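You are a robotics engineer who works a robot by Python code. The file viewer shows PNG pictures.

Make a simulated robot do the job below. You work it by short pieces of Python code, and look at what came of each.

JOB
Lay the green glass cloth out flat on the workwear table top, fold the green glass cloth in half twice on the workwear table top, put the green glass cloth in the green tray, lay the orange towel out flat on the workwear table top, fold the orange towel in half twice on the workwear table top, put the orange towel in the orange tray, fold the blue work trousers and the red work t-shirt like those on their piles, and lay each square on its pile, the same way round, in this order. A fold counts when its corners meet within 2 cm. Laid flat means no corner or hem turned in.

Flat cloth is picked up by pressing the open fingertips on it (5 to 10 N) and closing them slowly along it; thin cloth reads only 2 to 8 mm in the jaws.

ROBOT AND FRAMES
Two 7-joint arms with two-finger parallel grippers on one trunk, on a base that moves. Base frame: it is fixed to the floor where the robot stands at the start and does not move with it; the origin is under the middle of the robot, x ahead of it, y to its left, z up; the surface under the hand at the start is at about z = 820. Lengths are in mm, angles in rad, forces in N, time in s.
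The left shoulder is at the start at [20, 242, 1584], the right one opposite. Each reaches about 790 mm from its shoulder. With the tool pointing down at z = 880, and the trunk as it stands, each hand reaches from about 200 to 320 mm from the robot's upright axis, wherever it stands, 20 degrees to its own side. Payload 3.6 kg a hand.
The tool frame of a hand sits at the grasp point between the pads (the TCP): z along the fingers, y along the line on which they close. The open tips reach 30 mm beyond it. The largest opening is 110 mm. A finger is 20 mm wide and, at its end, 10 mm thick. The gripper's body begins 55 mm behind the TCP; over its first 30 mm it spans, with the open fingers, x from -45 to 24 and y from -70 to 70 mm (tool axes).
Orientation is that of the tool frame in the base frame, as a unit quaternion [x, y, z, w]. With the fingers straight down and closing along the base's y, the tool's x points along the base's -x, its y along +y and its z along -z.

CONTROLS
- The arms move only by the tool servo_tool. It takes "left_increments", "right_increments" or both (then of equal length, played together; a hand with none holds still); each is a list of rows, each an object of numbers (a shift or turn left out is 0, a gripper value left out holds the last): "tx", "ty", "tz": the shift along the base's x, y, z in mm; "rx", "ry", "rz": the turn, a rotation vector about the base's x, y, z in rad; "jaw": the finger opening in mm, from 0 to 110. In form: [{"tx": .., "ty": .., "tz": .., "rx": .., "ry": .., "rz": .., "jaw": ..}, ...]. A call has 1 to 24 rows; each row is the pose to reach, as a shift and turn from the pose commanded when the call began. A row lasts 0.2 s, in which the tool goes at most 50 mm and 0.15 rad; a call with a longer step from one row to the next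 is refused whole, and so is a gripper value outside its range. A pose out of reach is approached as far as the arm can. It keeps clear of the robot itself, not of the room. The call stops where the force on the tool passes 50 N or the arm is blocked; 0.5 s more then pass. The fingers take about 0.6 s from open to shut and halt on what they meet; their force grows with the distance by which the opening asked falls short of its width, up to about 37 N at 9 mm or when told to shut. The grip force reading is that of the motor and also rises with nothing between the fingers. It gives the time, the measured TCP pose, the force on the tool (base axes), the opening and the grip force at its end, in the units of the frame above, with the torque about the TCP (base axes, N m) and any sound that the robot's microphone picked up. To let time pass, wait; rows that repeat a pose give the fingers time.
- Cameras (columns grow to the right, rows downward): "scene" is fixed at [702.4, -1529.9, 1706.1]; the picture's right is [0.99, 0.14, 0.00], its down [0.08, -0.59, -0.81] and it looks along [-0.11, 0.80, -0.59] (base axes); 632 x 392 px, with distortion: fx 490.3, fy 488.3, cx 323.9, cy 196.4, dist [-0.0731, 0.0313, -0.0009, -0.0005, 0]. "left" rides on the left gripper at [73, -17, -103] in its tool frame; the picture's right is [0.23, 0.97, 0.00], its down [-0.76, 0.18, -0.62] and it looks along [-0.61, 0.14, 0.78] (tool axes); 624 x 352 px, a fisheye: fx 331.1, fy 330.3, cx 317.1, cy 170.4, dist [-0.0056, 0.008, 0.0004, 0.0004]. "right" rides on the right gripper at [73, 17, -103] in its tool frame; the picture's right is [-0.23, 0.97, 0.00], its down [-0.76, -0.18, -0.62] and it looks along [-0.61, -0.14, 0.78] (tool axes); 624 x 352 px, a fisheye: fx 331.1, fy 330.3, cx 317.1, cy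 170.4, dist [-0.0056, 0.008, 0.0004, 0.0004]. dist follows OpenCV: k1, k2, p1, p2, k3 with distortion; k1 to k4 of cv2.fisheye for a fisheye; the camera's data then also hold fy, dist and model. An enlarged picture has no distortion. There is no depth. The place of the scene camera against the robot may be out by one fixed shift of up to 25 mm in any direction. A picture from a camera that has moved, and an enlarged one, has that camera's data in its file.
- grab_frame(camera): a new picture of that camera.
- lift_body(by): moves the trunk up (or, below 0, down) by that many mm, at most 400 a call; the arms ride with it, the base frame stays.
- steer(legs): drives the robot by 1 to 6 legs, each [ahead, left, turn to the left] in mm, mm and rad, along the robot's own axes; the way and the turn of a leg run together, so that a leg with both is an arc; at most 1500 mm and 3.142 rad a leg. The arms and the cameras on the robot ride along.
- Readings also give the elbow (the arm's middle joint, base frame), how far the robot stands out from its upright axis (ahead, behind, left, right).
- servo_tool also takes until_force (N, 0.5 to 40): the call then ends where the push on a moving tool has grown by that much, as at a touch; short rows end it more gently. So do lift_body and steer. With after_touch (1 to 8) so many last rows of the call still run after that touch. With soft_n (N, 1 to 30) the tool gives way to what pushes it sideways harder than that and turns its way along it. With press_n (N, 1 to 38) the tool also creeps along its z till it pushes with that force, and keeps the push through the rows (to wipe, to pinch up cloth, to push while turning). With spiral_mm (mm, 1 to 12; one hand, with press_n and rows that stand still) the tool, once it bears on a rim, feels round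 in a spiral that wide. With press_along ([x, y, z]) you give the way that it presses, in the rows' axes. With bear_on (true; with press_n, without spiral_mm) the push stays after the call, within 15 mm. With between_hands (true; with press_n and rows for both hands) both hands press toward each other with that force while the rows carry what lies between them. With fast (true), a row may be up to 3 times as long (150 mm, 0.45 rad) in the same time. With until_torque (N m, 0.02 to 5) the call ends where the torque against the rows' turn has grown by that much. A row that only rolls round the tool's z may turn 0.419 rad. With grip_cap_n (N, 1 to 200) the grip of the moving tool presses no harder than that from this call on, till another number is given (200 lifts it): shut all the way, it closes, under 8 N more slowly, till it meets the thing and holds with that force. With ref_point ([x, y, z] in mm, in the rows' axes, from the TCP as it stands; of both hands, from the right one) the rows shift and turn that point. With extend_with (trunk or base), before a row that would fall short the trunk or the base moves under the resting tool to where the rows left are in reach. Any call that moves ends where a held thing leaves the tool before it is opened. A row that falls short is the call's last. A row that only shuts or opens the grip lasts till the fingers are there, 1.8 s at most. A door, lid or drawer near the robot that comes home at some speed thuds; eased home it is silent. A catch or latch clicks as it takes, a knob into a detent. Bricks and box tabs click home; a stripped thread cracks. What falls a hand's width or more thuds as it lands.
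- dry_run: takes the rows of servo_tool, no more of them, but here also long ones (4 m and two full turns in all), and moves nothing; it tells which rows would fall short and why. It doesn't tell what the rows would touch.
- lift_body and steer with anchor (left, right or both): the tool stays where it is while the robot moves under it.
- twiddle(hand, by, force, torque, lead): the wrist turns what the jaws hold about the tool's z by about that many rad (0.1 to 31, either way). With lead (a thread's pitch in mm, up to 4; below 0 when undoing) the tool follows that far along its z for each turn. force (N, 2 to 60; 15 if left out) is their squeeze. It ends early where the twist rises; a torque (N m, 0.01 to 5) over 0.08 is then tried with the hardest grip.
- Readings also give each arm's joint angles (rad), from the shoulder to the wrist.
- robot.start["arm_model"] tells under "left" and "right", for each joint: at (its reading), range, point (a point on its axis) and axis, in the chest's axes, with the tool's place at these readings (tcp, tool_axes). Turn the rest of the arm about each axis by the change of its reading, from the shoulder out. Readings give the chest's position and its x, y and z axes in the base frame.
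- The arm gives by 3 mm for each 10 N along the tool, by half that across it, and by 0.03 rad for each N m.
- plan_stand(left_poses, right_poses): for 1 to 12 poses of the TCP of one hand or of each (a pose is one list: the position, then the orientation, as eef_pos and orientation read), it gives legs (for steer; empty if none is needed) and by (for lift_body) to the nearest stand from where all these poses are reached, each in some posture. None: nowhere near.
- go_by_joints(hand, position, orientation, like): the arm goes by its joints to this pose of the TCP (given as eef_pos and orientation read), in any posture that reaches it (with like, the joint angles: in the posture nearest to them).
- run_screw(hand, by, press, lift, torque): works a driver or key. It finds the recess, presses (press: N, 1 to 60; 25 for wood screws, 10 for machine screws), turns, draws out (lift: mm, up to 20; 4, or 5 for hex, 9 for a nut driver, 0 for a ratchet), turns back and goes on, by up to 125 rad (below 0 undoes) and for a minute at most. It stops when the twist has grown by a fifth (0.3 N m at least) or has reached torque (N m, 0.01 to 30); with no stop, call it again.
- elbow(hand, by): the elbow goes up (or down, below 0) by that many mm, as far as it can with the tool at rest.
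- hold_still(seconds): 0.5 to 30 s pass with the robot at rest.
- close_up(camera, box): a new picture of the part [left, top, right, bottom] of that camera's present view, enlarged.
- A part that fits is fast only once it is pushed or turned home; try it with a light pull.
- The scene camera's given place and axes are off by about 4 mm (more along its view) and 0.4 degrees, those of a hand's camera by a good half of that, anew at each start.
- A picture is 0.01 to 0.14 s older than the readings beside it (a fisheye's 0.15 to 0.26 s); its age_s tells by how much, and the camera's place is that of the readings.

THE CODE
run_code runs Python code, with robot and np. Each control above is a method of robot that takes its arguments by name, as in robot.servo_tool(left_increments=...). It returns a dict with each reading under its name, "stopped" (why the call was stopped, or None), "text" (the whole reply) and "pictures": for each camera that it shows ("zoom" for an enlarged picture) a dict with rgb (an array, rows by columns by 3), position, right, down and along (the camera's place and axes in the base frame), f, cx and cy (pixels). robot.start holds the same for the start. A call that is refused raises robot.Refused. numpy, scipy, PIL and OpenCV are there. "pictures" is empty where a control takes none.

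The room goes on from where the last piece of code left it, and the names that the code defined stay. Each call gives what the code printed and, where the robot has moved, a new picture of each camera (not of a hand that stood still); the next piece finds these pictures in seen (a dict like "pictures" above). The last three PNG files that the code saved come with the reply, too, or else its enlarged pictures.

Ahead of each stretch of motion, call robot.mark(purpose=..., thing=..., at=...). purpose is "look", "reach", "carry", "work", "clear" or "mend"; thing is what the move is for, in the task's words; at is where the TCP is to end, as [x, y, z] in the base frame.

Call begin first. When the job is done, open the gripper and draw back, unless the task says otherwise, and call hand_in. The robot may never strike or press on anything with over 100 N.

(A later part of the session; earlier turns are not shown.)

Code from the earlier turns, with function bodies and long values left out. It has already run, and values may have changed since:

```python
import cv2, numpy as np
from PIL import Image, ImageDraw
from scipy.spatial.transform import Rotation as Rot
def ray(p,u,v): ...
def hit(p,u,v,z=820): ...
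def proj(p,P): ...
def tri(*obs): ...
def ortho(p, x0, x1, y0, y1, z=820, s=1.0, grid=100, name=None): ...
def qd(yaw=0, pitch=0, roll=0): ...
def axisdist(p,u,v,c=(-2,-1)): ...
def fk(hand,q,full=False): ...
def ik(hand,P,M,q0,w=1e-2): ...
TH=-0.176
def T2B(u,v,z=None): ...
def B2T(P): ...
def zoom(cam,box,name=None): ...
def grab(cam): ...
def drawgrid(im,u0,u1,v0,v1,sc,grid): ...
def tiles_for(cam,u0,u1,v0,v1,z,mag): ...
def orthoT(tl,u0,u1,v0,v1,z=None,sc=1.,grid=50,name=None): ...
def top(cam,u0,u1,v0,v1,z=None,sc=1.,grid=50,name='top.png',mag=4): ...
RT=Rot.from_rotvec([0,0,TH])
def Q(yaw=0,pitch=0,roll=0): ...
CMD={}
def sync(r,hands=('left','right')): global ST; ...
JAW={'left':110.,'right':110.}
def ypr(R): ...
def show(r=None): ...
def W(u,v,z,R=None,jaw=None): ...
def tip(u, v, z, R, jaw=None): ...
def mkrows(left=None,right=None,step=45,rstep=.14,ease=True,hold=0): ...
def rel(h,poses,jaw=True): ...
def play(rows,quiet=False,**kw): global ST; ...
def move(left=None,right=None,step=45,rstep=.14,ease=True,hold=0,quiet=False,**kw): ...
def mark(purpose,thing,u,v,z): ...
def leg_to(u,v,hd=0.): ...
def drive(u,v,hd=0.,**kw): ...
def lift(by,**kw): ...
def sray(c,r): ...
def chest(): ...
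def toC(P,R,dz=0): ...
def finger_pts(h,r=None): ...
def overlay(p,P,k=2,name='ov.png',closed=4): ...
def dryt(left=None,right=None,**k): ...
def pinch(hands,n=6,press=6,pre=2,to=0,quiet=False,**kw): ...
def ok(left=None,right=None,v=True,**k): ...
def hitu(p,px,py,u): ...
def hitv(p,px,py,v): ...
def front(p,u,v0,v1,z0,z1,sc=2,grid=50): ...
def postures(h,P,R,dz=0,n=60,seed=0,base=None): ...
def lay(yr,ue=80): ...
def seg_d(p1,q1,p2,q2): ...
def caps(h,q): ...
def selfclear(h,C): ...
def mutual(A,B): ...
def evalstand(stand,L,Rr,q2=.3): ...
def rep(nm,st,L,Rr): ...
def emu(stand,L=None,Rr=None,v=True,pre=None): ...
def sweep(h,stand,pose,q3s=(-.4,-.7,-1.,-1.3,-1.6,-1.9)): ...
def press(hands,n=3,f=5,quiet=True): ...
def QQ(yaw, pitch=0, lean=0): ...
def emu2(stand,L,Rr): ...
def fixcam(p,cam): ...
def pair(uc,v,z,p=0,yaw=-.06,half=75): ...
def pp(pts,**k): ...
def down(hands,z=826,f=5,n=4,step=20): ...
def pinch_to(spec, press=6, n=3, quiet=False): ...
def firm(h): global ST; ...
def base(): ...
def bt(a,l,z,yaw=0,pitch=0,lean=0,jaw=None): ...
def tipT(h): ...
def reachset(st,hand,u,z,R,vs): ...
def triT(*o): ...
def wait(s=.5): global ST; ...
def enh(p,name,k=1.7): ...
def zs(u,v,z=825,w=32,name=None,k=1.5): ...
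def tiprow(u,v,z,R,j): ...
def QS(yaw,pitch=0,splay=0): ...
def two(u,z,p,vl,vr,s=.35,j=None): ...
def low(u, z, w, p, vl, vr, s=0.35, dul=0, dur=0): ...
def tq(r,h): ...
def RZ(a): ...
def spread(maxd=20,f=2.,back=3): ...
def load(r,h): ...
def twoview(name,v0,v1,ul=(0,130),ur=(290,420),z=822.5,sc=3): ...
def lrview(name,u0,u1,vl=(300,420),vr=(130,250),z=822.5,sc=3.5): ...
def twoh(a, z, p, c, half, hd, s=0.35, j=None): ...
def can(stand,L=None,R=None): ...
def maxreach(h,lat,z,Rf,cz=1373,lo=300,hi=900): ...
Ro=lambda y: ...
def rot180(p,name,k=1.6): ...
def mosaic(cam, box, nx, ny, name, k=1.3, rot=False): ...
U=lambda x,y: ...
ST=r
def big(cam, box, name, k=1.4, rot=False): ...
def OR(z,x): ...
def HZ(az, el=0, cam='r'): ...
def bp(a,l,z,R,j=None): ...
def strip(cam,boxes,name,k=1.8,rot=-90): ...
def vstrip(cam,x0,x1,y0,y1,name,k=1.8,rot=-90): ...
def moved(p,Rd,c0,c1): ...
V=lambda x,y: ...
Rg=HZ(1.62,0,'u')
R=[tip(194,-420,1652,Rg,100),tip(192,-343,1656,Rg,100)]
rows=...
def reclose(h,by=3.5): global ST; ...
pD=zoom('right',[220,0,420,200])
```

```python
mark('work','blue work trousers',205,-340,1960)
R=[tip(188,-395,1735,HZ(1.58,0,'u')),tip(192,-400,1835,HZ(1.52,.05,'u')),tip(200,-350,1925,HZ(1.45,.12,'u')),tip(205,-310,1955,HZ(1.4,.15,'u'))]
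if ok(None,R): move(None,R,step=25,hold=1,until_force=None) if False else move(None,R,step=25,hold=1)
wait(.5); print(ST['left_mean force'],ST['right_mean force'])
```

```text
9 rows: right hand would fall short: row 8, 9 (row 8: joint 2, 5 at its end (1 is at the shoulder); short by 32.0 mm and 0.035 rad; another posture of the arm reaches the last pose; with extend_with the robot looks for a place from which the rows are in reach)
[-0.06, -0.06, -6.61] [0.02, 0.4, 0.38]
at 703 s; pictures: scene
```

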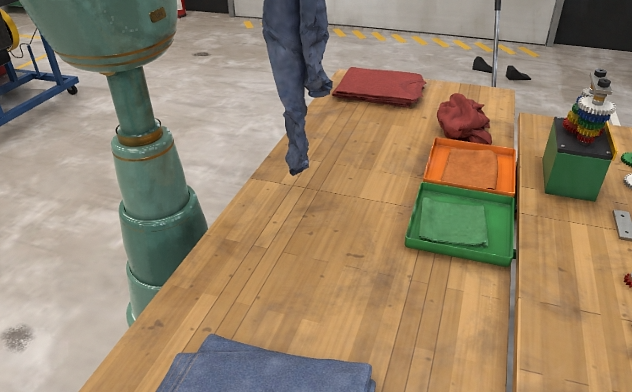

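```python
print({i:(np.round(j['range'],2)) for i,j in enumerate(robot.start['arm_model']['right']['joints'])} if isinstance(robot.start['arm_model']['right'],dict) and 'joints' in robot.start['arm_model']['right'] else robot.start['arm_model']['right'])
for az,el,cam in[(1.4,.45,'u'),(1.1,.3,'u'),(1.1,.3,2.6),(1.4,.15,2.5),(.9,.1,2.4),(1.2,.5,2.6)]:
    c=3.1416 if cam=='u' else cam
    R=[tip(188,-395,1735,HZ(1.62+(az-1.62)*.25,el*.25,3.1416+(c-3.1416)*.25)),tip(192,-400,1835,HZ(1.62+(az-1.62)*.5,el*.5,3.1416+(c-3.1416)*.5)),tip(200,-350,1925,HZ(1.62+(az-1.62)*.8,el*.8,3.1416+(c-3.1416)*.8)),tip(205,-310,1955,HZ(az,el,c))]
    print(az,el,cam,ok(None,R,v=False))
```

```text
{'at': [0.1124, -0.07575, 0.29391, 1.60727, 2.32687, 2.08794, 2.13332], 'range': [[-1.15192, 2.96706], [-0.40143, 2.56563], [-2.56563, 2.56563], [0.03491, 2.51327], [-2.86234, 2.86234], [-2.86234, 2.86234], [-3.00197, 3.00197]], 'point': [[19.6, -173.5, 0.3], [19.6, -241.6, 0.3], [30.1, -234.5, -92.5], [82.3, -226.4, -306.4], [174.1, -251.4, -323.9], [359.9, -308.5, -300.0], [360.0, -308.4, -355.0]], 'axis': [[0.0, -1.0, 0.0001], [-0.9937, 0.0, -0.1124], [0.1121, 0.0755, -0.9908], [-0.2798, -0.9544, -0.1044], [0.9488, -0.2915, 0.122], [0.7333, 0.4621, -0.4988], [0.0017, 0.0003, -1.0]], 'slides': [False, False, False, False, False, False, False], 'tcp': [360.2, -308.4, -490.0], 'tool_axes': [[-1.0, -0.0001, -0.0017], [-0.0001, 1.0, 0.0003], [0.0017, 0.0003, -1.0]]}
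1.4 0.45 u False
1.1 0.3 u False
1.1 0.3 2.6 False
1.4 0.15 2.5 False
0.9 0.1 2.4 False
1.2 0.5 2.6 False
at 703 s; pictures: scene
```

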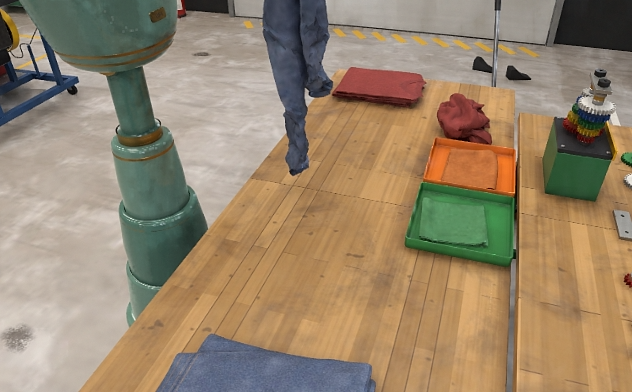

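```python
mark('work','blue work trousers',190,-440,1830)
R=[tip(187,-385,1720,HZ(1.58,0,'u')),tip(189,-410,1790,HZ(1.54,0,'u')),tip(190,-415,1830,HZ(1.5,0,'u'))]
L=[tip(204,-255,1785,HZ(-1.3,-.07,'d')),tip(202,-280,1735,HZ(-1.3,-.1,'d')),tip(200,-325,1690,HZ(-1.3,-.15,'d'))]
if ok(L,R):
    move(L,R,step=22,hold=1); wait(.5); print(ST['left_mean force'],ST['right_mean force'])
```

```text
L T [ 190.  -295.4 1696.8] ypr [-1.26  1.44 -0.03] F [ 0.6  0.1 -1.5] w 7.9 gf 23.8 elb [   1.   42. 1522.]
R T [ 187.5 -444.1 1830. ] ypr [-1.63 -1.56  0.01] F [ 1.1  0.6 -5.4] w 6.2 gf 23.6 elb [ -64. -802. 1817.]
base [-251.8 -377.1] 0.0 chest z 1627.4 t 705.5 stopped None
  > left joints allow a turn about the tool's z of: [3.316, -3.84] | right joints allow a turn about the tool's z of: [1.222, -5.061] | stops so far: 1
[-0.02, -0.58, -0.96] [-0.07, 1.03, -5.34]
at 706 s; pictures: scene, right, left
```

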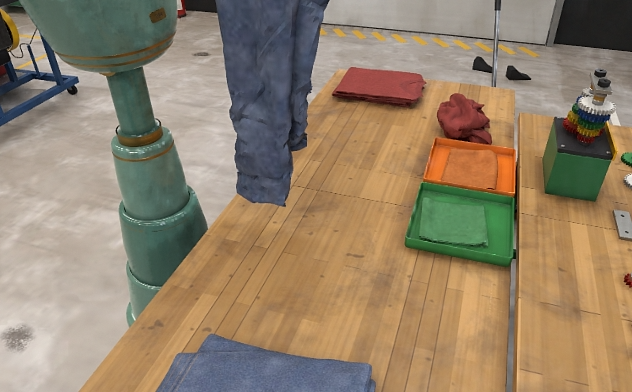

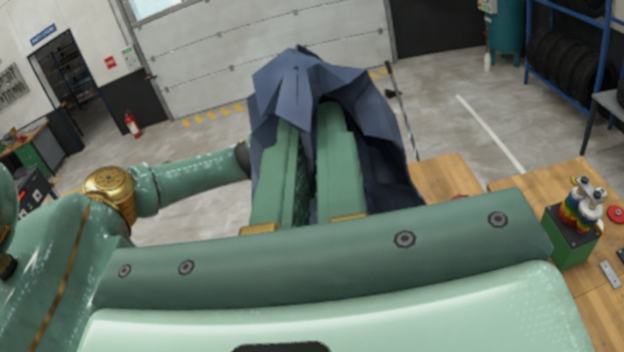

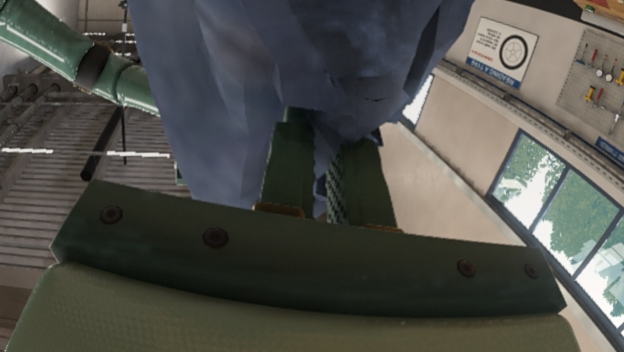

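```python
mark('clear','blue work trousers',130,0,1520)
play({'left':[tiprow(200,-324,1690,HZ(-1.3,-.15,'d'),30),tiprow(198,-318,1688,HZ(-1.3,-.15,'d'),55),tiprow(194,-300,1686,HZ(-1.3,-.15,'d'),60)]},quiet=True)
L=[tip(180,-230,1670,HZ(-1.25,-.15,-.2),60),tip(150,-100,1590,HZ(-1.05,-.1,-.9),30),tip(135,0,1520,HZ(-.9,0,'l'),0)]
if ok(L): move(L,step=40,hold=1)
wait(3)
def upright(cam,name,k=1.5):
    p=grab(cam); d=np.array(p['right'])[2]; e=np.array(p['down'])[2]
    ang=(0 if e<0 else 180) if abs(e)>abs(d) else (-90 if d<0 else 90)
    im=Image.fromarray(np.clip(np.array(p['rgb'])*k,0,255).astype(np.uint8)).rotate(ang,expand=True); im.resize((im.width*2,im.height*2)).save(name); return p,ang
print(upright('left','z1.png')[1])
big('scene',[190,0,390,240],'z3.png',1.6)
```

```text
L T [ 114.3   26.4 1521.7] ypr [-2.47  0.    1.57] F [-0.1 -0.2 -0.1] w 0.2 gf 28.5 elb [-195.   25. 1362.]
R T [ 187.3 -441.8 1830.2] ypr [-0.93 -1.56  0.71] F [ 0.2  0.2 -6. ] w 6.1 gf 23.3 elb [ -64. -802. 1817.]
base [-251.8 -377.1] 0.0 chest z 1627.2 t 712.2 stopped None
  > left joints allow a turn about the tool's z of: [1.92, -5.585] | stops so far: 1
90
at 717 s; pictures: scene, right, left, z1.png, z3.png
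```

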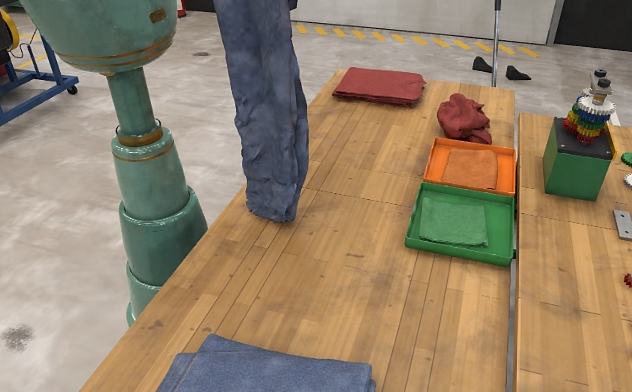

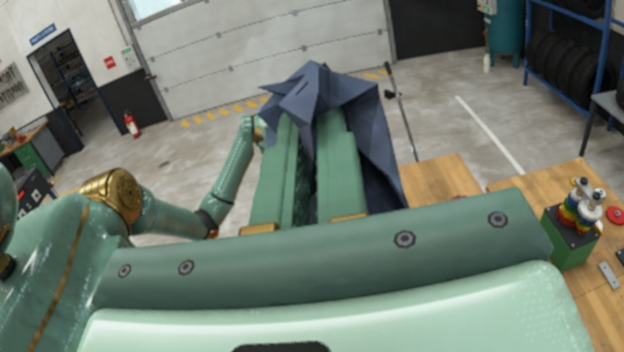

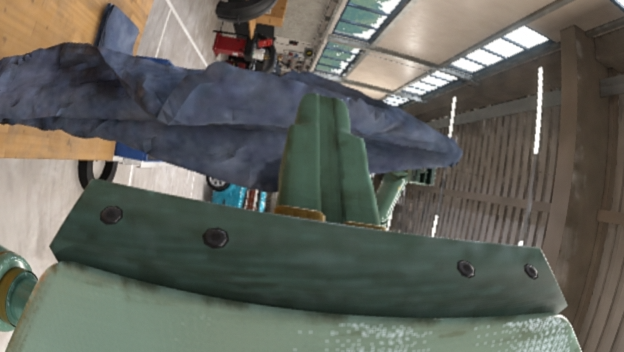

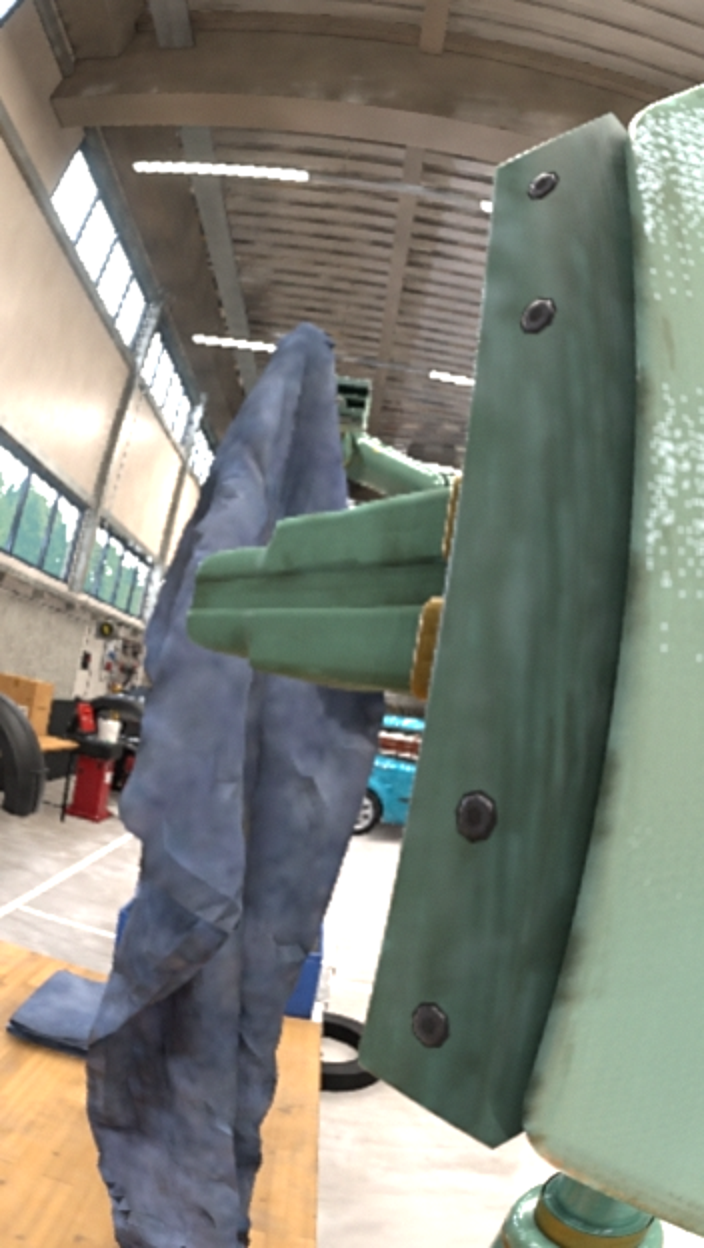

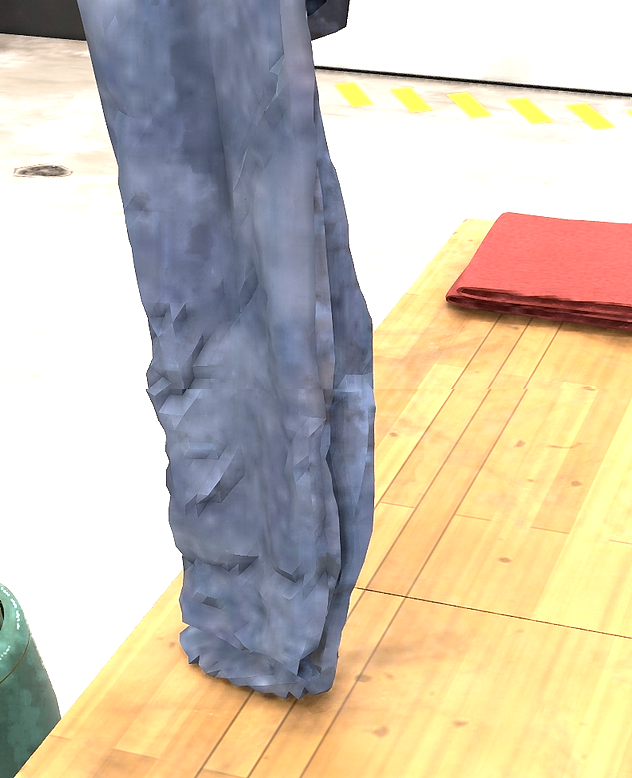

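```python
mark('reach','blue work trousers',320,-150,1480)
L=[tip(240,-50,1500,HZ(-1.1,0,'l'),0),tip(325,-160,1480,HZ(-1.35,0,'l'),0)]
if ok(L): move(L,step=40,hold=2)
wait(.5)
p,_=upright('left','z1.png')
p=zoom('scene',[240,0,340,62]); enh(p,'z3.png',2)
```

```text
L T [ 319.  -127.7 1479.4] ypr [-2.93  0.    1.57] F [-0.8 -0.3  0.3] w 0.2 gf 28.8 elb [   6.  -34. 1454.]
R T [ 185.9 -443.2 1830.5] ypr [-1.11 -1.56  0.53] F [-0.1  0.5 -6.1] w 6.1 gf 23.9 elb [ -64. -802. 1817.]
base [-251.8 -377.1] 0.0 chest z 1627.2 t 720.4 stopped None
  > left joints allow a turn about the tool's z of: [1.222, -5.585] | stops so far: 1
at 723 s; pictures: scene, left, z1.png, z3.png
```

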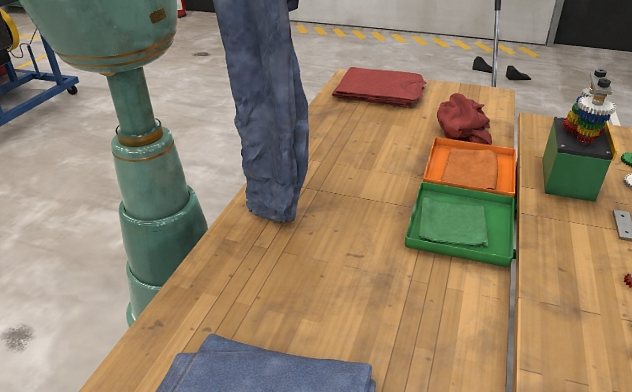

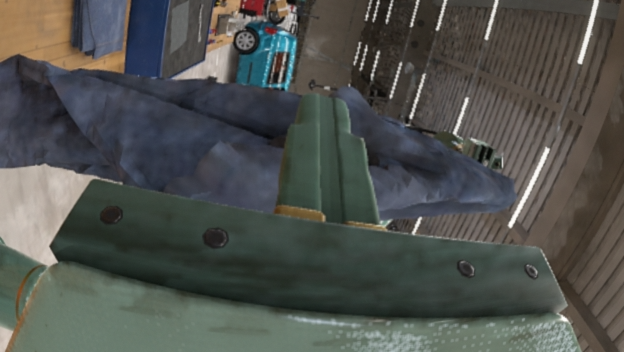

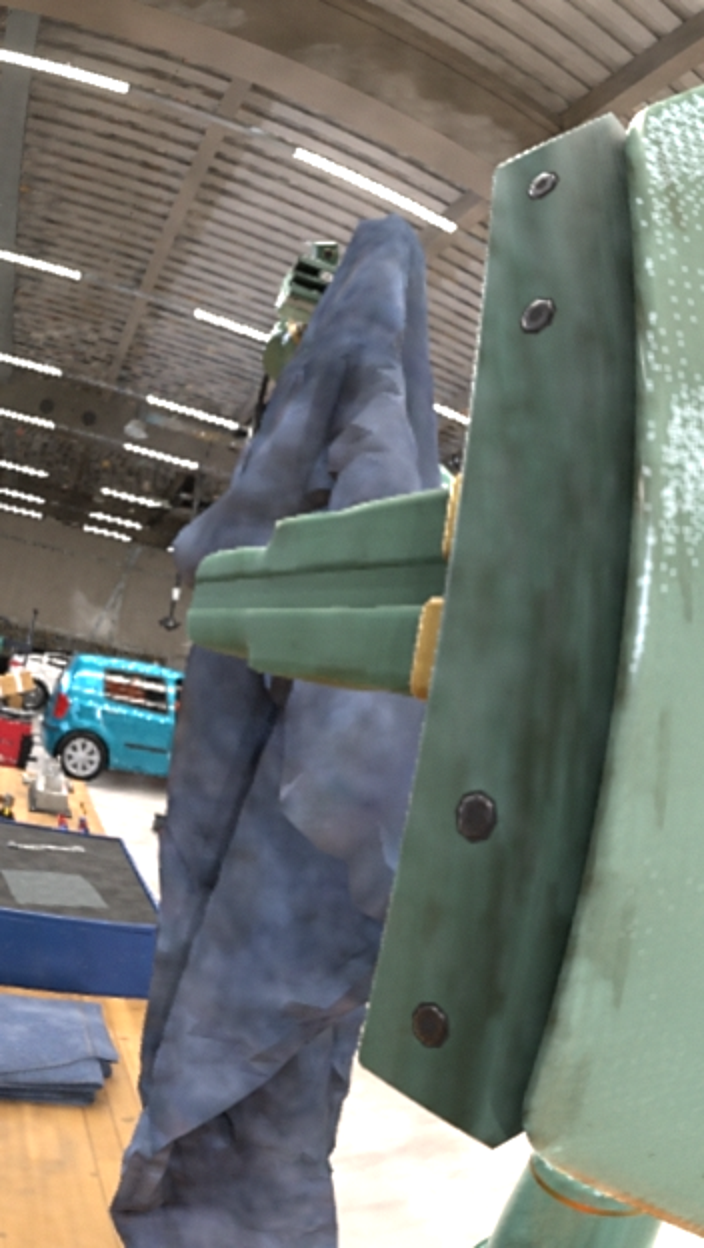

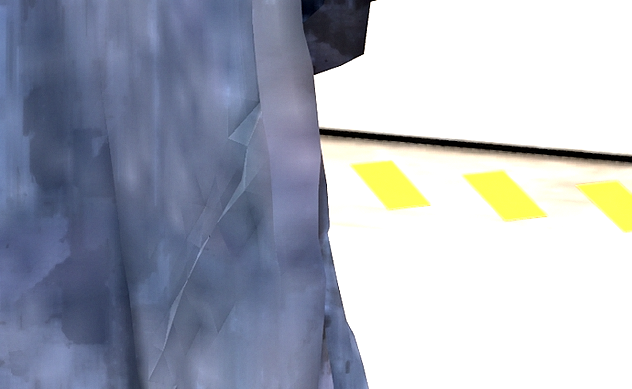

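```python
pE=strip('left',[[350,85,500,235],[160,90,300,230]],'z1.png',2.4,90)
r=robot.servo_tool(left_increments=[{'jaw':90}]); JAW['left']=90.; ST=r; wait(.5)
pF=strip('left',[[230,70,420,240]],'z2.png',2.4,90)
```

```text
at 724 s; pictures: scene, left, z1.png, z2.png
```

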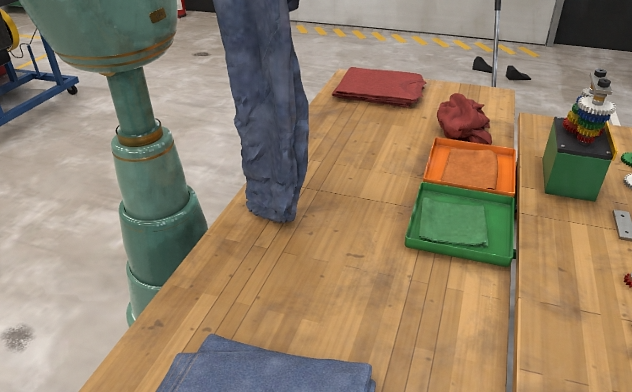

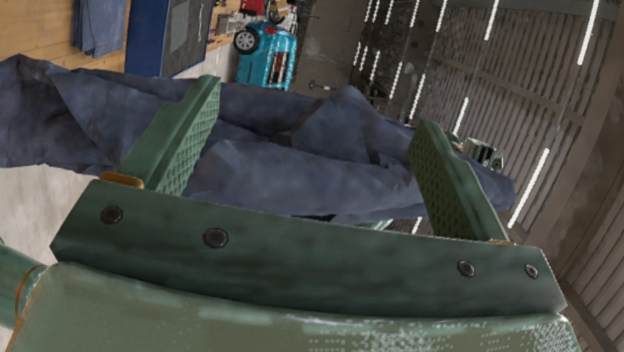

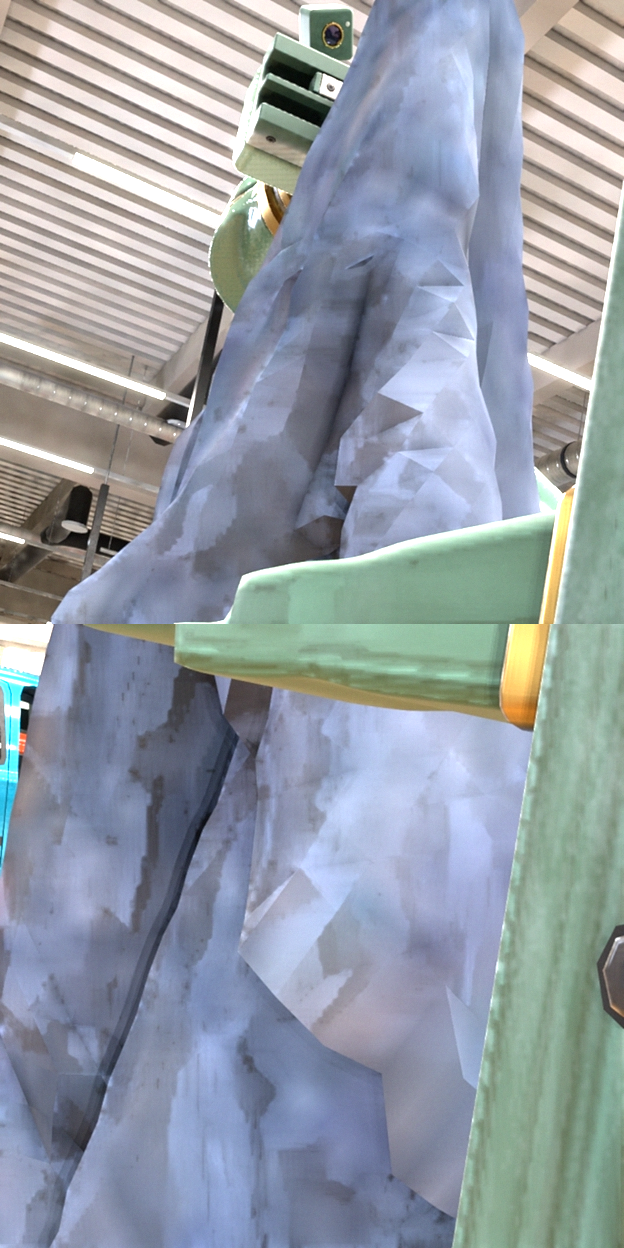

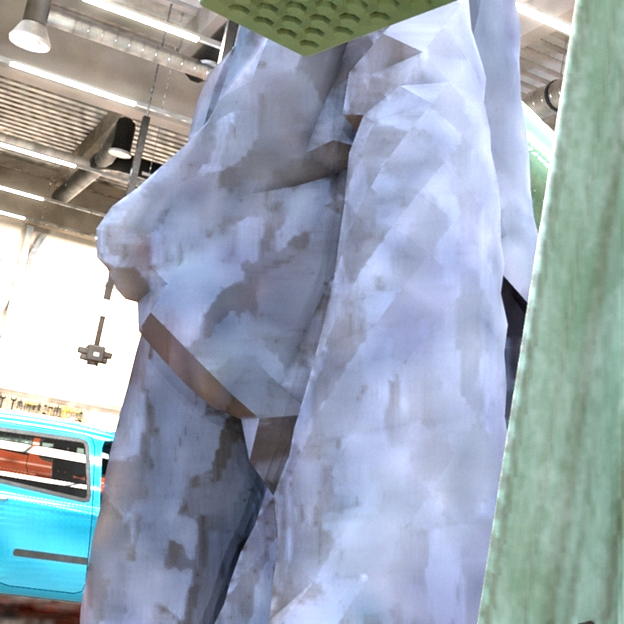

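```python
pE2=zoom('left',[170,110,270,210])
L=[tip(240,-140,1395,HZ(-1.4,0,'l'),100)]
if ok(L): move(L,step=35,hold=2)
wait(.5)
p,_=upright('left','z1.png')
pG=strip('left',[[220,40,420,240]],'z2.png',2.4,90)
```

```text
L T [ 235.3 -108.4 1395.5] ypr [-2.97  0.    1.57] F [-0.1  0.2  0.5] w 99.5 gf 0.1 elb [ -65.  -24. 1385.]
R T [ 185.6 -443.  1830.5] ypr [-0.93 -1.56  0.71] F [ 0.7  0.  -7.2] w 6.1 gf 23.2 elb [ -62. -800. 1815.]
base [-251.8 -377.1] 0.0 chest z 1626.8 t 726.2 stopped None
  > left joints allow a turn about the tool's z of: [1.222, -5.585] | stops so far: 1
at 727 s; pictures: scene, left, z1.png, z2.png
```

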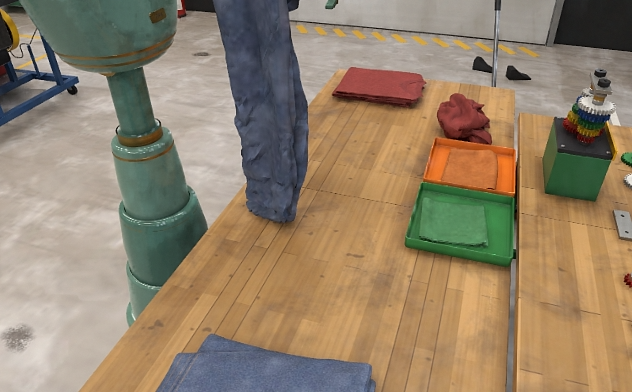

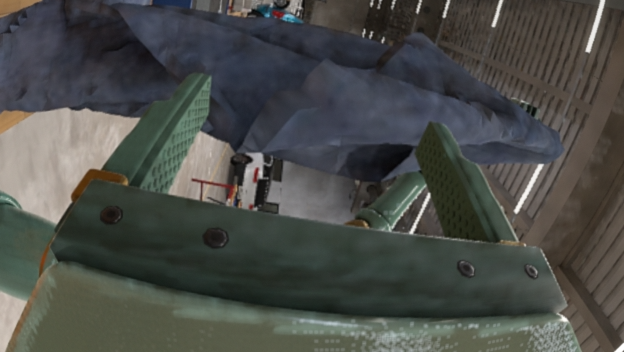

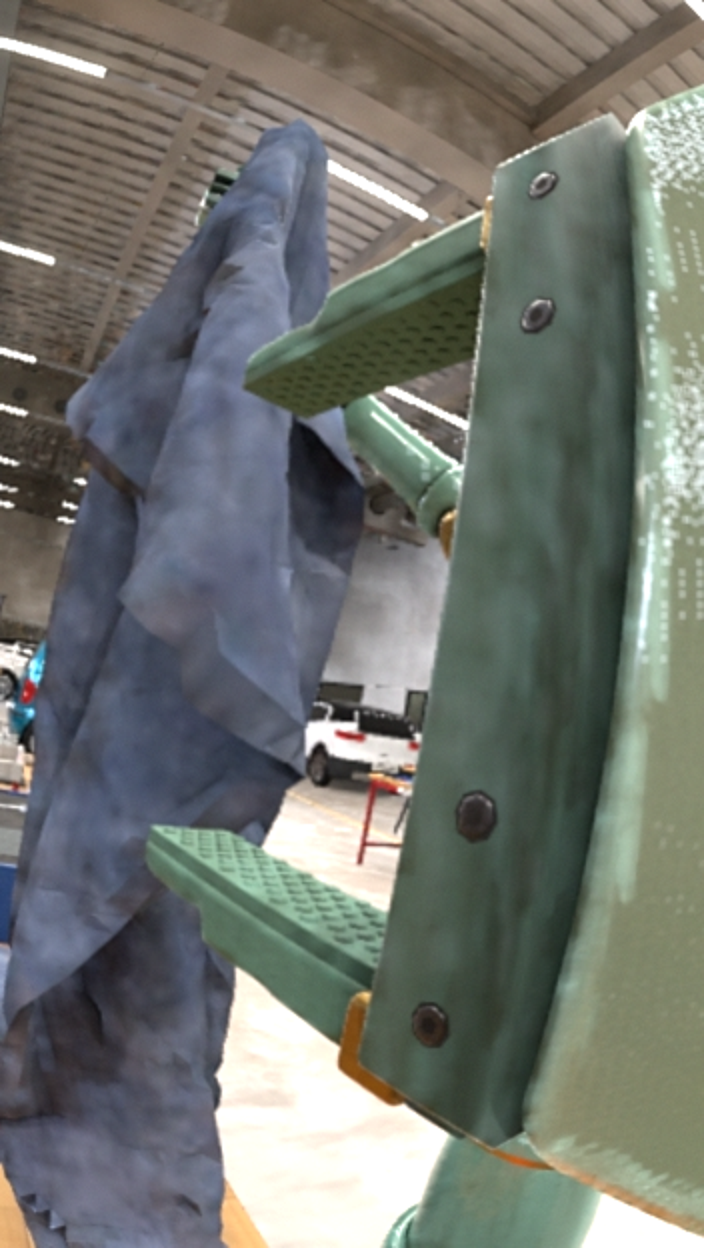

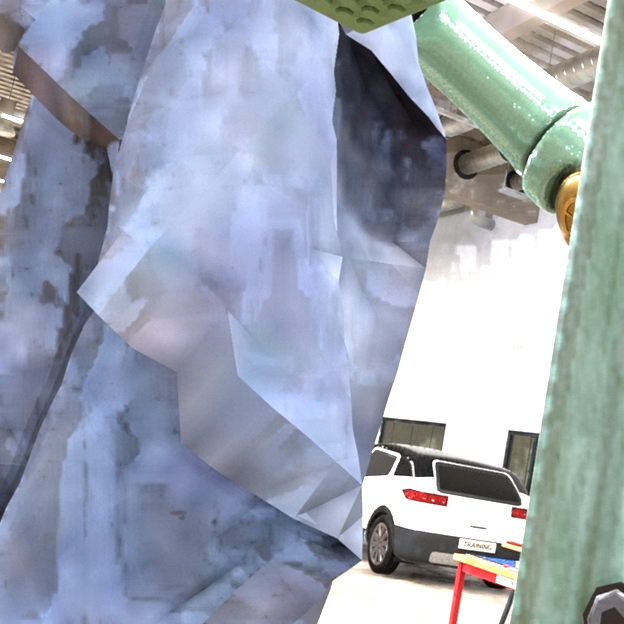

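```python
Wl=lambda x,y:(623-y,x)
print('B',triT((pE[1],*Wl(240,326)),(pG[0],*Wl(78,292))))
print('seam1',triT((pE[1],*Wl(381,449)),(pG[0],*Wl(178,372))))
print('seam2',triT((pE[1],*Wl(392,550)),(pG[0],*Wl(182,443))))
print('facet',triT((pE[1],*Wl(447,363)),(pG[0],*Wl(229,313))))
print('facet2',triT((pE[1],*Wl(301,245)),(pG[0],*Wl(122,230))))
print('bump low',triT((pF[0],*Wl(248,417)),(pG[0],*Wl(118,143))), triT((pF[0],*Wl(147,315)),(pG[0],*Wl(20,48))))
print('edge up',triT((pF[0],*Wl(274,490)),(pG[0],*Wl(108,240))))
print(tipT('right'))
```

```text
B (array([ 242.9, -302.2, 1411.8]), array([0.6, 0.6]))
seam1 (array([ 213.6, -279.7, 1392.8]), array([0.9, 0.9]))
seam2 (array([ 208.7, -276.3, 1372.6]), array([0.8, 0.8]))
facet (array([ 203.3, -275.1, 1413.2]), array([0.7, 0.7]))
facet2 (array([ 235.9, -292.7, 1432.5]), array([0.5, 0.5]))
bump low (array([ 230.7, -384.7, 1480.8]), array([3., 3.])) (array([ 272.4, -404.9, 1512.1]), array([2.5, 2.5]))
edge up (array([ 219.6, -388. , 1449. ]), array([5.7, 5.7]))
[ 187.69 -413.12 1830.36]
at 727 s; pictures: none, as the robot has not moved
```

```python
from scipy.optimize import least_squares
AM=robot.start['arm_model']
def fk(h,q,allp=False):
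    m=AM[h]; R=Rot.identity(); t=np.zeros(3); pts=[]
    for i in range(7):
        a=np.array(m['axis'][i]); a=a/np.linalg.norm(a); c=np.array(m['point'][i]); pts.append(R.apply(c)+t)
        Ri=Rot.from_rotvec(a*(q[i]-m['at'][i])); t=R.apply(c-Ri.apply(c))+t; R=R*Ri
    p=R.apply(m['tcp'])+t; Rt=R*Rot.from_matrix(np.array(m['tool_axes']).T)
    return (p,Rt,pts) if allp else (p,Rt)
def chest(stand=None):
    if stand is None: return np.array(ST['chest position']),Rot.from_matrix(np.array(ST['chest axes']).T)
    return T2B(stand[0],stand[1],stand[3]),Rot.from_rotvec([0,0,TH+stand[2]])
def ik(h,w,q0,stand=None,wq=.02,qref=None):
    c,A=chest(stand); p=A.inv().apply(w[0]-c); R=A.inv()*w[1]; rg=np.array(AM[h]['range']); qref=np.array(q0 if qref is None else qref)
    def f(q):
        pp,RR=fk(h,q); return np.r_[(pp-p)/100,(RR*R.inv()).as_rotvec()*2,wq*(q-qref)]
    s=least_squares(f,np.clip(q0,rg[:,0]+.011,rg[:,1]-.011),bounds=(rg[:,0]+.01,rg[:,1]-.01))
    return s.x,np.linalg.norm(s.fun[:3])*100,np.linalg.norm(s.fun[3:6])/2
c,A=chest(); q=ST['right_joint angles']; p,R=fk('right',q); print(q,A.apply(p)+c-np.array(ST['right_eef_pos']),(A*R*Rot.from_quat(ST['right_orientation']).inv()).magnitude())
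R0=CMD['right'][1]; ja=R0.apply([0,1,0])
def Rs(s,turn=2.0,tilt=2.3): 
    sg=1 if Rot.from_rotvec(ja*.1).apply(R0.apply([0,0,1]))[2]<0 else -1
    return Rot.from_rotvec([0,0,turn*s])*Rot.from_rotvec(ja*sg*tilt*s)*R0
qq=np.array(q)
for s in np.linspace(0,1,11):
    w=tip(188-20*s,-413-200*s,1830-130*s,Rs(s)); qq,e1,e2=ik('right',w,qq); print(round(s,1),qq.round(2),round(e1,1),round(e2,2))
```

```text
[-0.67, 2.45, 0.923, 1.621, -2.248, -0.934, 1.81] [0.97 0.3  0.05] 0.0018973555452624755
0.0 [-0.67  2.44  0.93  1.63 -2.24 -0.93  1.8 ] 0.0 0.0
0.1 [-0.71  2.56  0.92  1.33 -2.34 -1.42  2.17] 0.0 0.0
0.2 [-1.05  2.56  1.56  1.12 -2.81 -1.82  2.65] 9.0 0.04
0.3 [-1.02  2.56  1.57  1.11 -2.81 -2.06  2.68] 29.5 0.14
0.4 [-0.98  2.56  1.57  1.15 -2.83 -2.27  2.64] 43.7 0.2
0.5 [-0.93  2.56  1.56  1.2  -2.85 -2.47  2.56] 51.7 0.19
0.6 [-0.97  2.56  1.7   1.29 -2.85 -2.78  2.64] 50.0 0.13
0.7 [-0.91  2.56  1.64  1.35 -2.85 -2.85  2.48] 38.7 0.1
0.8 [-0.83  2.56  1.57  1.37 -2.85 -2.85  2.26] 34.2 0.27
0.9 [-0.84  2.47  1.63  1.45 -2.85 -2.85  2.08] 50.0 0.46
1.0 [-1.07  2.26  2.01  1.64 -2.85 -2.85  1.92] 75.1 0.59
at 727 s; pictures: none, as the robot has not moved
```

```python
q_now=np.array(ST['right_joint angles'])
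def sols(h,w,stand=None,n=40,seed=0):
    rg=np.array(AM[h]['range']); rs=np.random.RandomState(seed); out=[]
    for i in range(n):
        q0=rs.uniform(rg[:,0],rg[:,1])*.8; q,e1,e2=ik(h,w,q0,stand,wq=.001,qref=np.array([.8,.6,0,1.5,0,0,0]))
        if e1<1 and e2<.01 and all(np.abs(q-o).max()>.3 for o in out): out.append(q)
    return out
def tipof(h,q):
    c,A=chest(); p,R,pts=fk(h,q,True); R=A*R; return B2T(A.apply(p)+c+R.apply([0,0,30])),RT.inv().apply(R.apply([0,0,1])),RT.inv().apply(R.apply([0,1,0])),B2T(A.apply(pts[3])+c)
for el in(-.8,-.3):
  w=tip(190,-480,1760,HZ(.36,el,'d'))
  for qs in sols('right',w):
    T=np.array([tipof('right',q_now+(qs-q_now)*s)[0] for s in np.linspace(0,1,11)])
    print(el,qs.round(2),'dev',np.abs(T-np.linspace(T[0],T[-1],11)).max(0).round())
w=tip(188,-413,1830,CMD['right'][1]); print([q.round(2) for q in sols('right',w)])
```

```text
-0.8 [ 1.79  0.45 -0.78  1.83 -2.85  2.54  2.99] dev [124. 529. 129.]
-0.8 [ 2.19  0.64 -1.33  1.83  2.2  -1.85  1.5 ] dev [140. 639. 264.]
-0.8 [ 2.52  0.65 -1.75  1.83 -1.75  1.48 -2.7 ] dev [121. 466. 137.]
-0.8 [-0.4   2.56  1.09  1.83 -1.48  1.23 -2.69] dev [88. 20. 87.]
-0.8 [-0.4   2.56  1.09  1.83  2.34 -1.23  1.13] dev [115. 114. 249.]
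-0.3 [ 1.77  0.74 -0.99  2.26  1.55 -1.81  1.67] dev [128. 518. 236.]
-0.3 [ 1.28  0.14 -0.33  2.26  2.39  2.85  2.38] dev [231. 450. 119.]
-0.3 [ 2.33  0.85 -1.62  2.26 -2.42  1.32 -2.18] dev [ 68. 367. 107.]
-0.3 [-0.12  2.55  0.72  2.26  1.25 -0.66  1.87] dev [ 39.  22. 164.]
-0.3 [-0.12  2.56  0.72  2.26 -2.23  0.66 -1.6 ] dev [13. 52. 21.]
[array([ 1.57,  0.68, -0.88,  1.63, -1.04,  0.99, -0.82]), array([ 1.49,  0.62, -0.74,  1.63,  2.52, -1.08,  2.96]), array([ 2.48,  0.69, -2.23,  1.63, -2.23, -0.93,  1.8 ]), array([ 1.26,  0.15, -0.11,  1.63,  2.18, -1.72, -2.87]), array([-0.53,  2.56,  0.68,  1.63, -1.94, -1.07,  1.69]), array([-0.82,  2.38,  1.15,  1.63,  0.19,  0.85, -1.64])]
at 727 s; pictures: none, as the robot has not moved
```

```python
def dry(h,w):
    rows=mkrows(**{h:w})[h]; N=len(rows); idx=np.unique(np.linspace(0,N-1,min(N,24)).round().astype(int))
    t=robot.dry_run(**{h+'_increments':rel(h,[rows[i] for i in idx],False)})['text']; return N,t[:170]
for mid in[(130,-640,1620),(150,-620,1560),(120,-600,1600)]:
  for a0,e0,cam in[(1.0,0,'u'),(1.0,-.3,2.4),(1.3,-.4,'u'),(.9,0,'r')]:
    w=[tip(170,-520,1750,HZ(1.3,-.05,3.1416 if cam=='u' else 2.7)),tip(*mid,HZ(a0,e0,cam)),tip(mid[0]+30,mid[1]+40,1350,HZ(a0,-.7,cam))]
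    print(mid,a0,e0,cam,dry('right',w))
```

```text
(130, -640, 1620) 1.0 0 u (14, 'every row is in reach')
(130, -640, 1620) 1.0 -0.3 2.4 (15, 'every row is in reach')
(130, -640, 1620) 1.3 -0.4 u (14, 'every row is in reach')
(130, -640, 1620) 0.9 0 r (20, 'every row is in reach')
(150, -620, 1560) 1.0 0 u (14, 'every row is in reach')
(150, -620, 1560) 1.0 -0.3 2.4 (14, 'every row is in reach')
(150, -620, 1560) 1.3 -0.4 u (14, 'every row is in reach')
(150, -620, 1560) 0.9 0 r (19, 'every row is in reach')
(120, -600, 1600) 1.0 0 u (14, 'every row is in reach')
(120, -600, 1600) 1.0 -0.3 2.4 (14, 'every row is in reach')
(120, -600, 1600) 1.3 -0.4 u (14, 'every row is in reach')
(120, -600, 1600) 0.9 0 r (19, 'right hand would fall short: row 19 (row 19: joint 1, 5 at its end (1 is at the shoulder); short by 9.0 mm and 0.017 rad; another posture of the arm reaches the last pose')
at 727 s; pictures: scene
```

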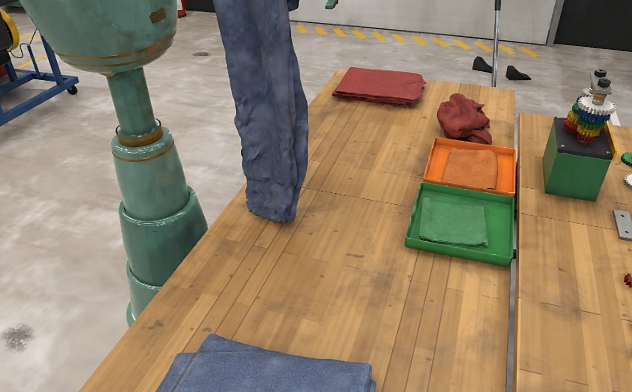

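```python
def Rt(turn,tilt): return Rs(1,turn,tilt)
for zl in(1560,1500,1440):
  for turn in(2.0,):
    w=[tip(168,-520,1730,Rt(-.15,.15)),tip(150,-600,zl+70,Rt(-.2,.55)),tip(160,-600,zl,Rt(.1,1.2)),tip(180,-570,zl-20,Rt(1.0,1.75)),tip(215,-500,zl,Rt(turn,2.3))]
    print(zl,dry('right',w)); w2=w+[tip(215,-500,1900,Rt(turn,3.0))]; print('  up',dry('right',w2))
    w2=w+[tip(215,-500,1200,Rt(turn,2.3))]; print('  down',dry('right',w2))
```

```text
1560 (28, 'right hand would fall short: row 10, 11, 12, 13, 14, 15, 16, 17, 18, 19, 20, 21, 22, 23, 24 (row 10: joint 2, 5 at its end (1 is at the shoulder); short by 16.0 mm and 0.')
  up (36, 'right hand would fall short: row 8, 9, 10, 11, 12, 13, 14, 15, 16, 17, 18, 19, 20, 21, 22, 23, 24 (row 8: joint 2, 5 at its end (1 is at the shoulder); short by 15.0 mm a')
  down (36, 'right hand would fall short: row 8, 9, 10, 11, 12, 13, 14, 15, 16, 17, 18, 19, 20, 21, 22, 23, 24 (row 8: joint 2, 5 at its end (1 is at the shoulder); short by 16.0 mm a')
1500 (29, 'right hand would fall short: row 10, 11, 12, 13, 14, 15, 16, 17, 18, 19, 20, 21, 22, 23, 24 (row 10: joint 2, 5 at its end (1 is at the shoulder); short by 9.0 mm and 0.1')
  up (38, 'right hand would fall short: row 8, 9, 10, 11, 12, 13, 14, 15, 16, 17, 18, 19, 20, 21, 22, 23, 24 (row 8: joint 2, 5 at its end (1 is at the shoulder); short by 9.0 mm an')
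  down (36, 'right hand would fall short: row 8, 9, 10, 11, 12, 13, 14, 15, 16, 17, 18, 19, 20, 21, 22, 23, 24 (row 8: joint 2, 5 at its end (1 is at the shoulder); short by 9.0 mm an')
1440 (30, 'right hand would fall short: row 11, 12, 13, 14, 15, 16, 17, 18, 19, 20, 21, 22, 23, 24 (row 11: joint 2, 5 at its end (1 is at the shoulder); short by 16.0 mm and 0.262 ')
  up (40, 'right hand would fall short: row 8, 9, 10, 11, 12, 13, 14, 15, 16, 17, 18, 19, 20, 21, 22, 23, 24 (row 8: joint 2, 5 at its end (1 is at the shoulder); short by 10.0 mm a')
  down (36, 'right hand would fall short: row 9, 10, 11, 12, 13, 14, 15, 16, 17, 18, 19, 20, 21, 22, 23, 24 (row 9: joint 2, 5 at its end (1 is at the shoulder); short by 6.0 mm and 0')
at 727 s; pictures: scene
```

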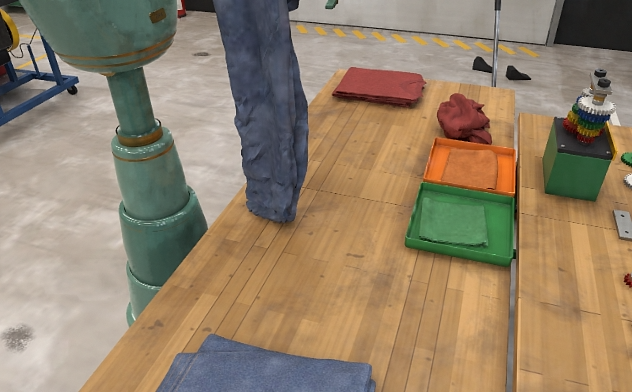

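```python
res=[]
for zl in(1560,1480,1400):
  for vv in(-620,-680):
   for uu in(110,150):
    w=[tip(168,-520,1730,HZ(1.3,-.05,2.7)),tip(uu,vv,zl+60,HZ(.95,0,'r')),tip(uu+10,vv,zl,HZ(.7,-.2,1.2)),tip(190,-570,zl+20,HZ(.45,-.35,.4)),tip(215,-500,1700,HZ(.36,-.2,'d')),tip(215,-480,1900,HZ(.36,0,'d'))]
    print(zl,vv,uu,dry('right',w))
```

```text
1560 -620 110 (31, 'right hand would fall short: row 13, 14, 15, 16, 17, 18, 19, 20, 21, 22, 23, 24 (row 13: joint 4 at its end (1 is at the shoulder); short by 9.0 mm and 0.192 rad; another')
1560 -620 150 (31, 'right hand would fall short: row 17, 20, 21, 22, 23, 24 (row 17: joint 4 at its end (1 is at the shoulder); short by 14.0 mm and 0.14 rad; another posture of the arm reac')
1560 -680 110 (31, 'right hand would fall short: row 16, 17, 18, 20, 21, 22, 23, 24 (row 16: joint 4 at its end (1 is at the shoulder); short by 35.0 mm and 0.192 rad; another posture of the')
1560 -680 150 (31, 'right hand would fall short: row 20, 21, 22, 23, 24 (row 20: joint 4 at its end (1 is at the shoulder); short by 85.0 mm and 5.934 rad; another posture of the arm reaches')
1480 -620 110 (33, 'right hand would fall short: row 16, 19, 20 (row 16: joint 4 at its end (1 is at the shoulder); short by 34.0 mm and 0.279 rad; another posture of the arm reaches the las')
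1480 -620 150 (33, 'right hand would fall short: row 19, 20 (row 19: joint 4 at its end (1 is at the shoulder); short by 42.0 mm and 6.091 rad; another posture of the arm reaches the last po')
1480 -680 110 (33, 'right hand would fall short: row 19, 20 (row 19: joint 5 at its end (1 is at the shoulder); short by 1.0 mm and 0.14 rad; another posture of the arm reaches the last pose')
1480 -680 150 (33, 'right hand would fall short: row 19, 20, 24 (row 19: joint 4 at its end (1 is at the shoulder); short by 42.0 mm and 6.091 rad; another posture of the arm reaches the las')
1400 -620 110 (34, 'right hand would fall short: row 19, 20 (row 19: joint 5 at its end (1 is at the shoulder); short by 3.0 mm and 0.227 rad; another posture of the arm reaches the last pos')
1400 -620 150 (34, 'right hand would fall short: row 19, 20, 24 (row 19: joint 1, 5 at its end (1 is at the shoulder); short by 2.0 mm and 0.192 rad; another posture of the arm reaches the l')
1400 -680 110 (34, 'right hand would fall short: row 19, 20 (row 19: joint 5 at its end (1 is at the shoulder); short by 3.0 mm and 0.227 rad; another posture of the arm reaches the last pos')
1400 -680 150 (34, 'right hand would fall short: row 19, 20, 21, 22, 23, 24 (row 19: joint 3, 5 at its end (1 is at the shoulder); short by 30.0 mm and 2.129 rad; another posture of the arm ')
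at 727 s; pictures: scene
```

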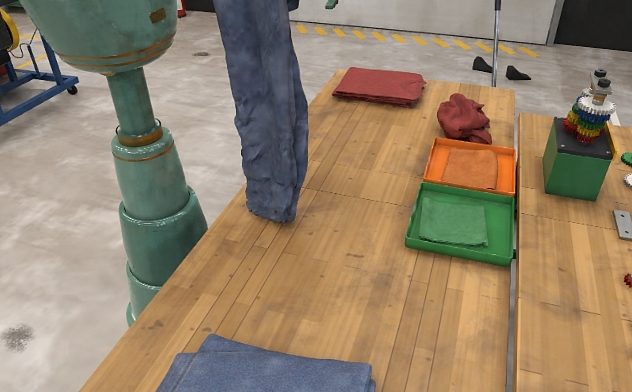

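```python
G=np.array([224.,-288,1399.5]); Rb=HZ(-1.97,1.0,'l'); zb=RT.inv().apply(Rb.apply([0,0,1]))
mark('reach','blue work trousers',*(G+5*zb))
L=[tip(245,-200,1360,HZ(-1.7,.5,'l'),85),tip(*(G-45*zb),Rb,70)]
print(ok(L+[tip(*(G+35*zb),Rb,70)]))
if ok(L): move(L,step=30,hold=2)
wait(.5)
p,_=upright('left','z1.png')
pH=strip('left',[[230,10,420,200]],'z2.png',2.6,90)
for nm,P_ in(('B',(243,-302,1412)),('G',G),('G+35',G+35*zb)):
    x,y=proj(pH[0],T2B(*P_)[None])[0]; print(nm,round(y),round(623-x))
```

```text
11 rows: left hand would fall short: row 4, 5, 6, 7, 8, 9, 10, 11 (row 4: joint 5 at its end (1 is at the shoulder); short by 17.0 mm and 0.122 rad; the last pose is in reach with the trunk moved by -150.0 mm; with extend_with the robot looks for a place from which the rows are in reach)
False
10 rows: left hand would fall short: row 4, 5, 6, 7, 8, 9, 10 (row 4: joint 5 at its end (1 is at the shoulder); short by 12.0 mm and 0.087 rad; the last pose is in reach with the trunk moved by -250.0 mm; with extend_with the robot looks for a place from which the rows are in reach)
B 189 310
G 253 363
G+35 284 279
at 728 s; pictures: scene, z1.png, z2.png
```

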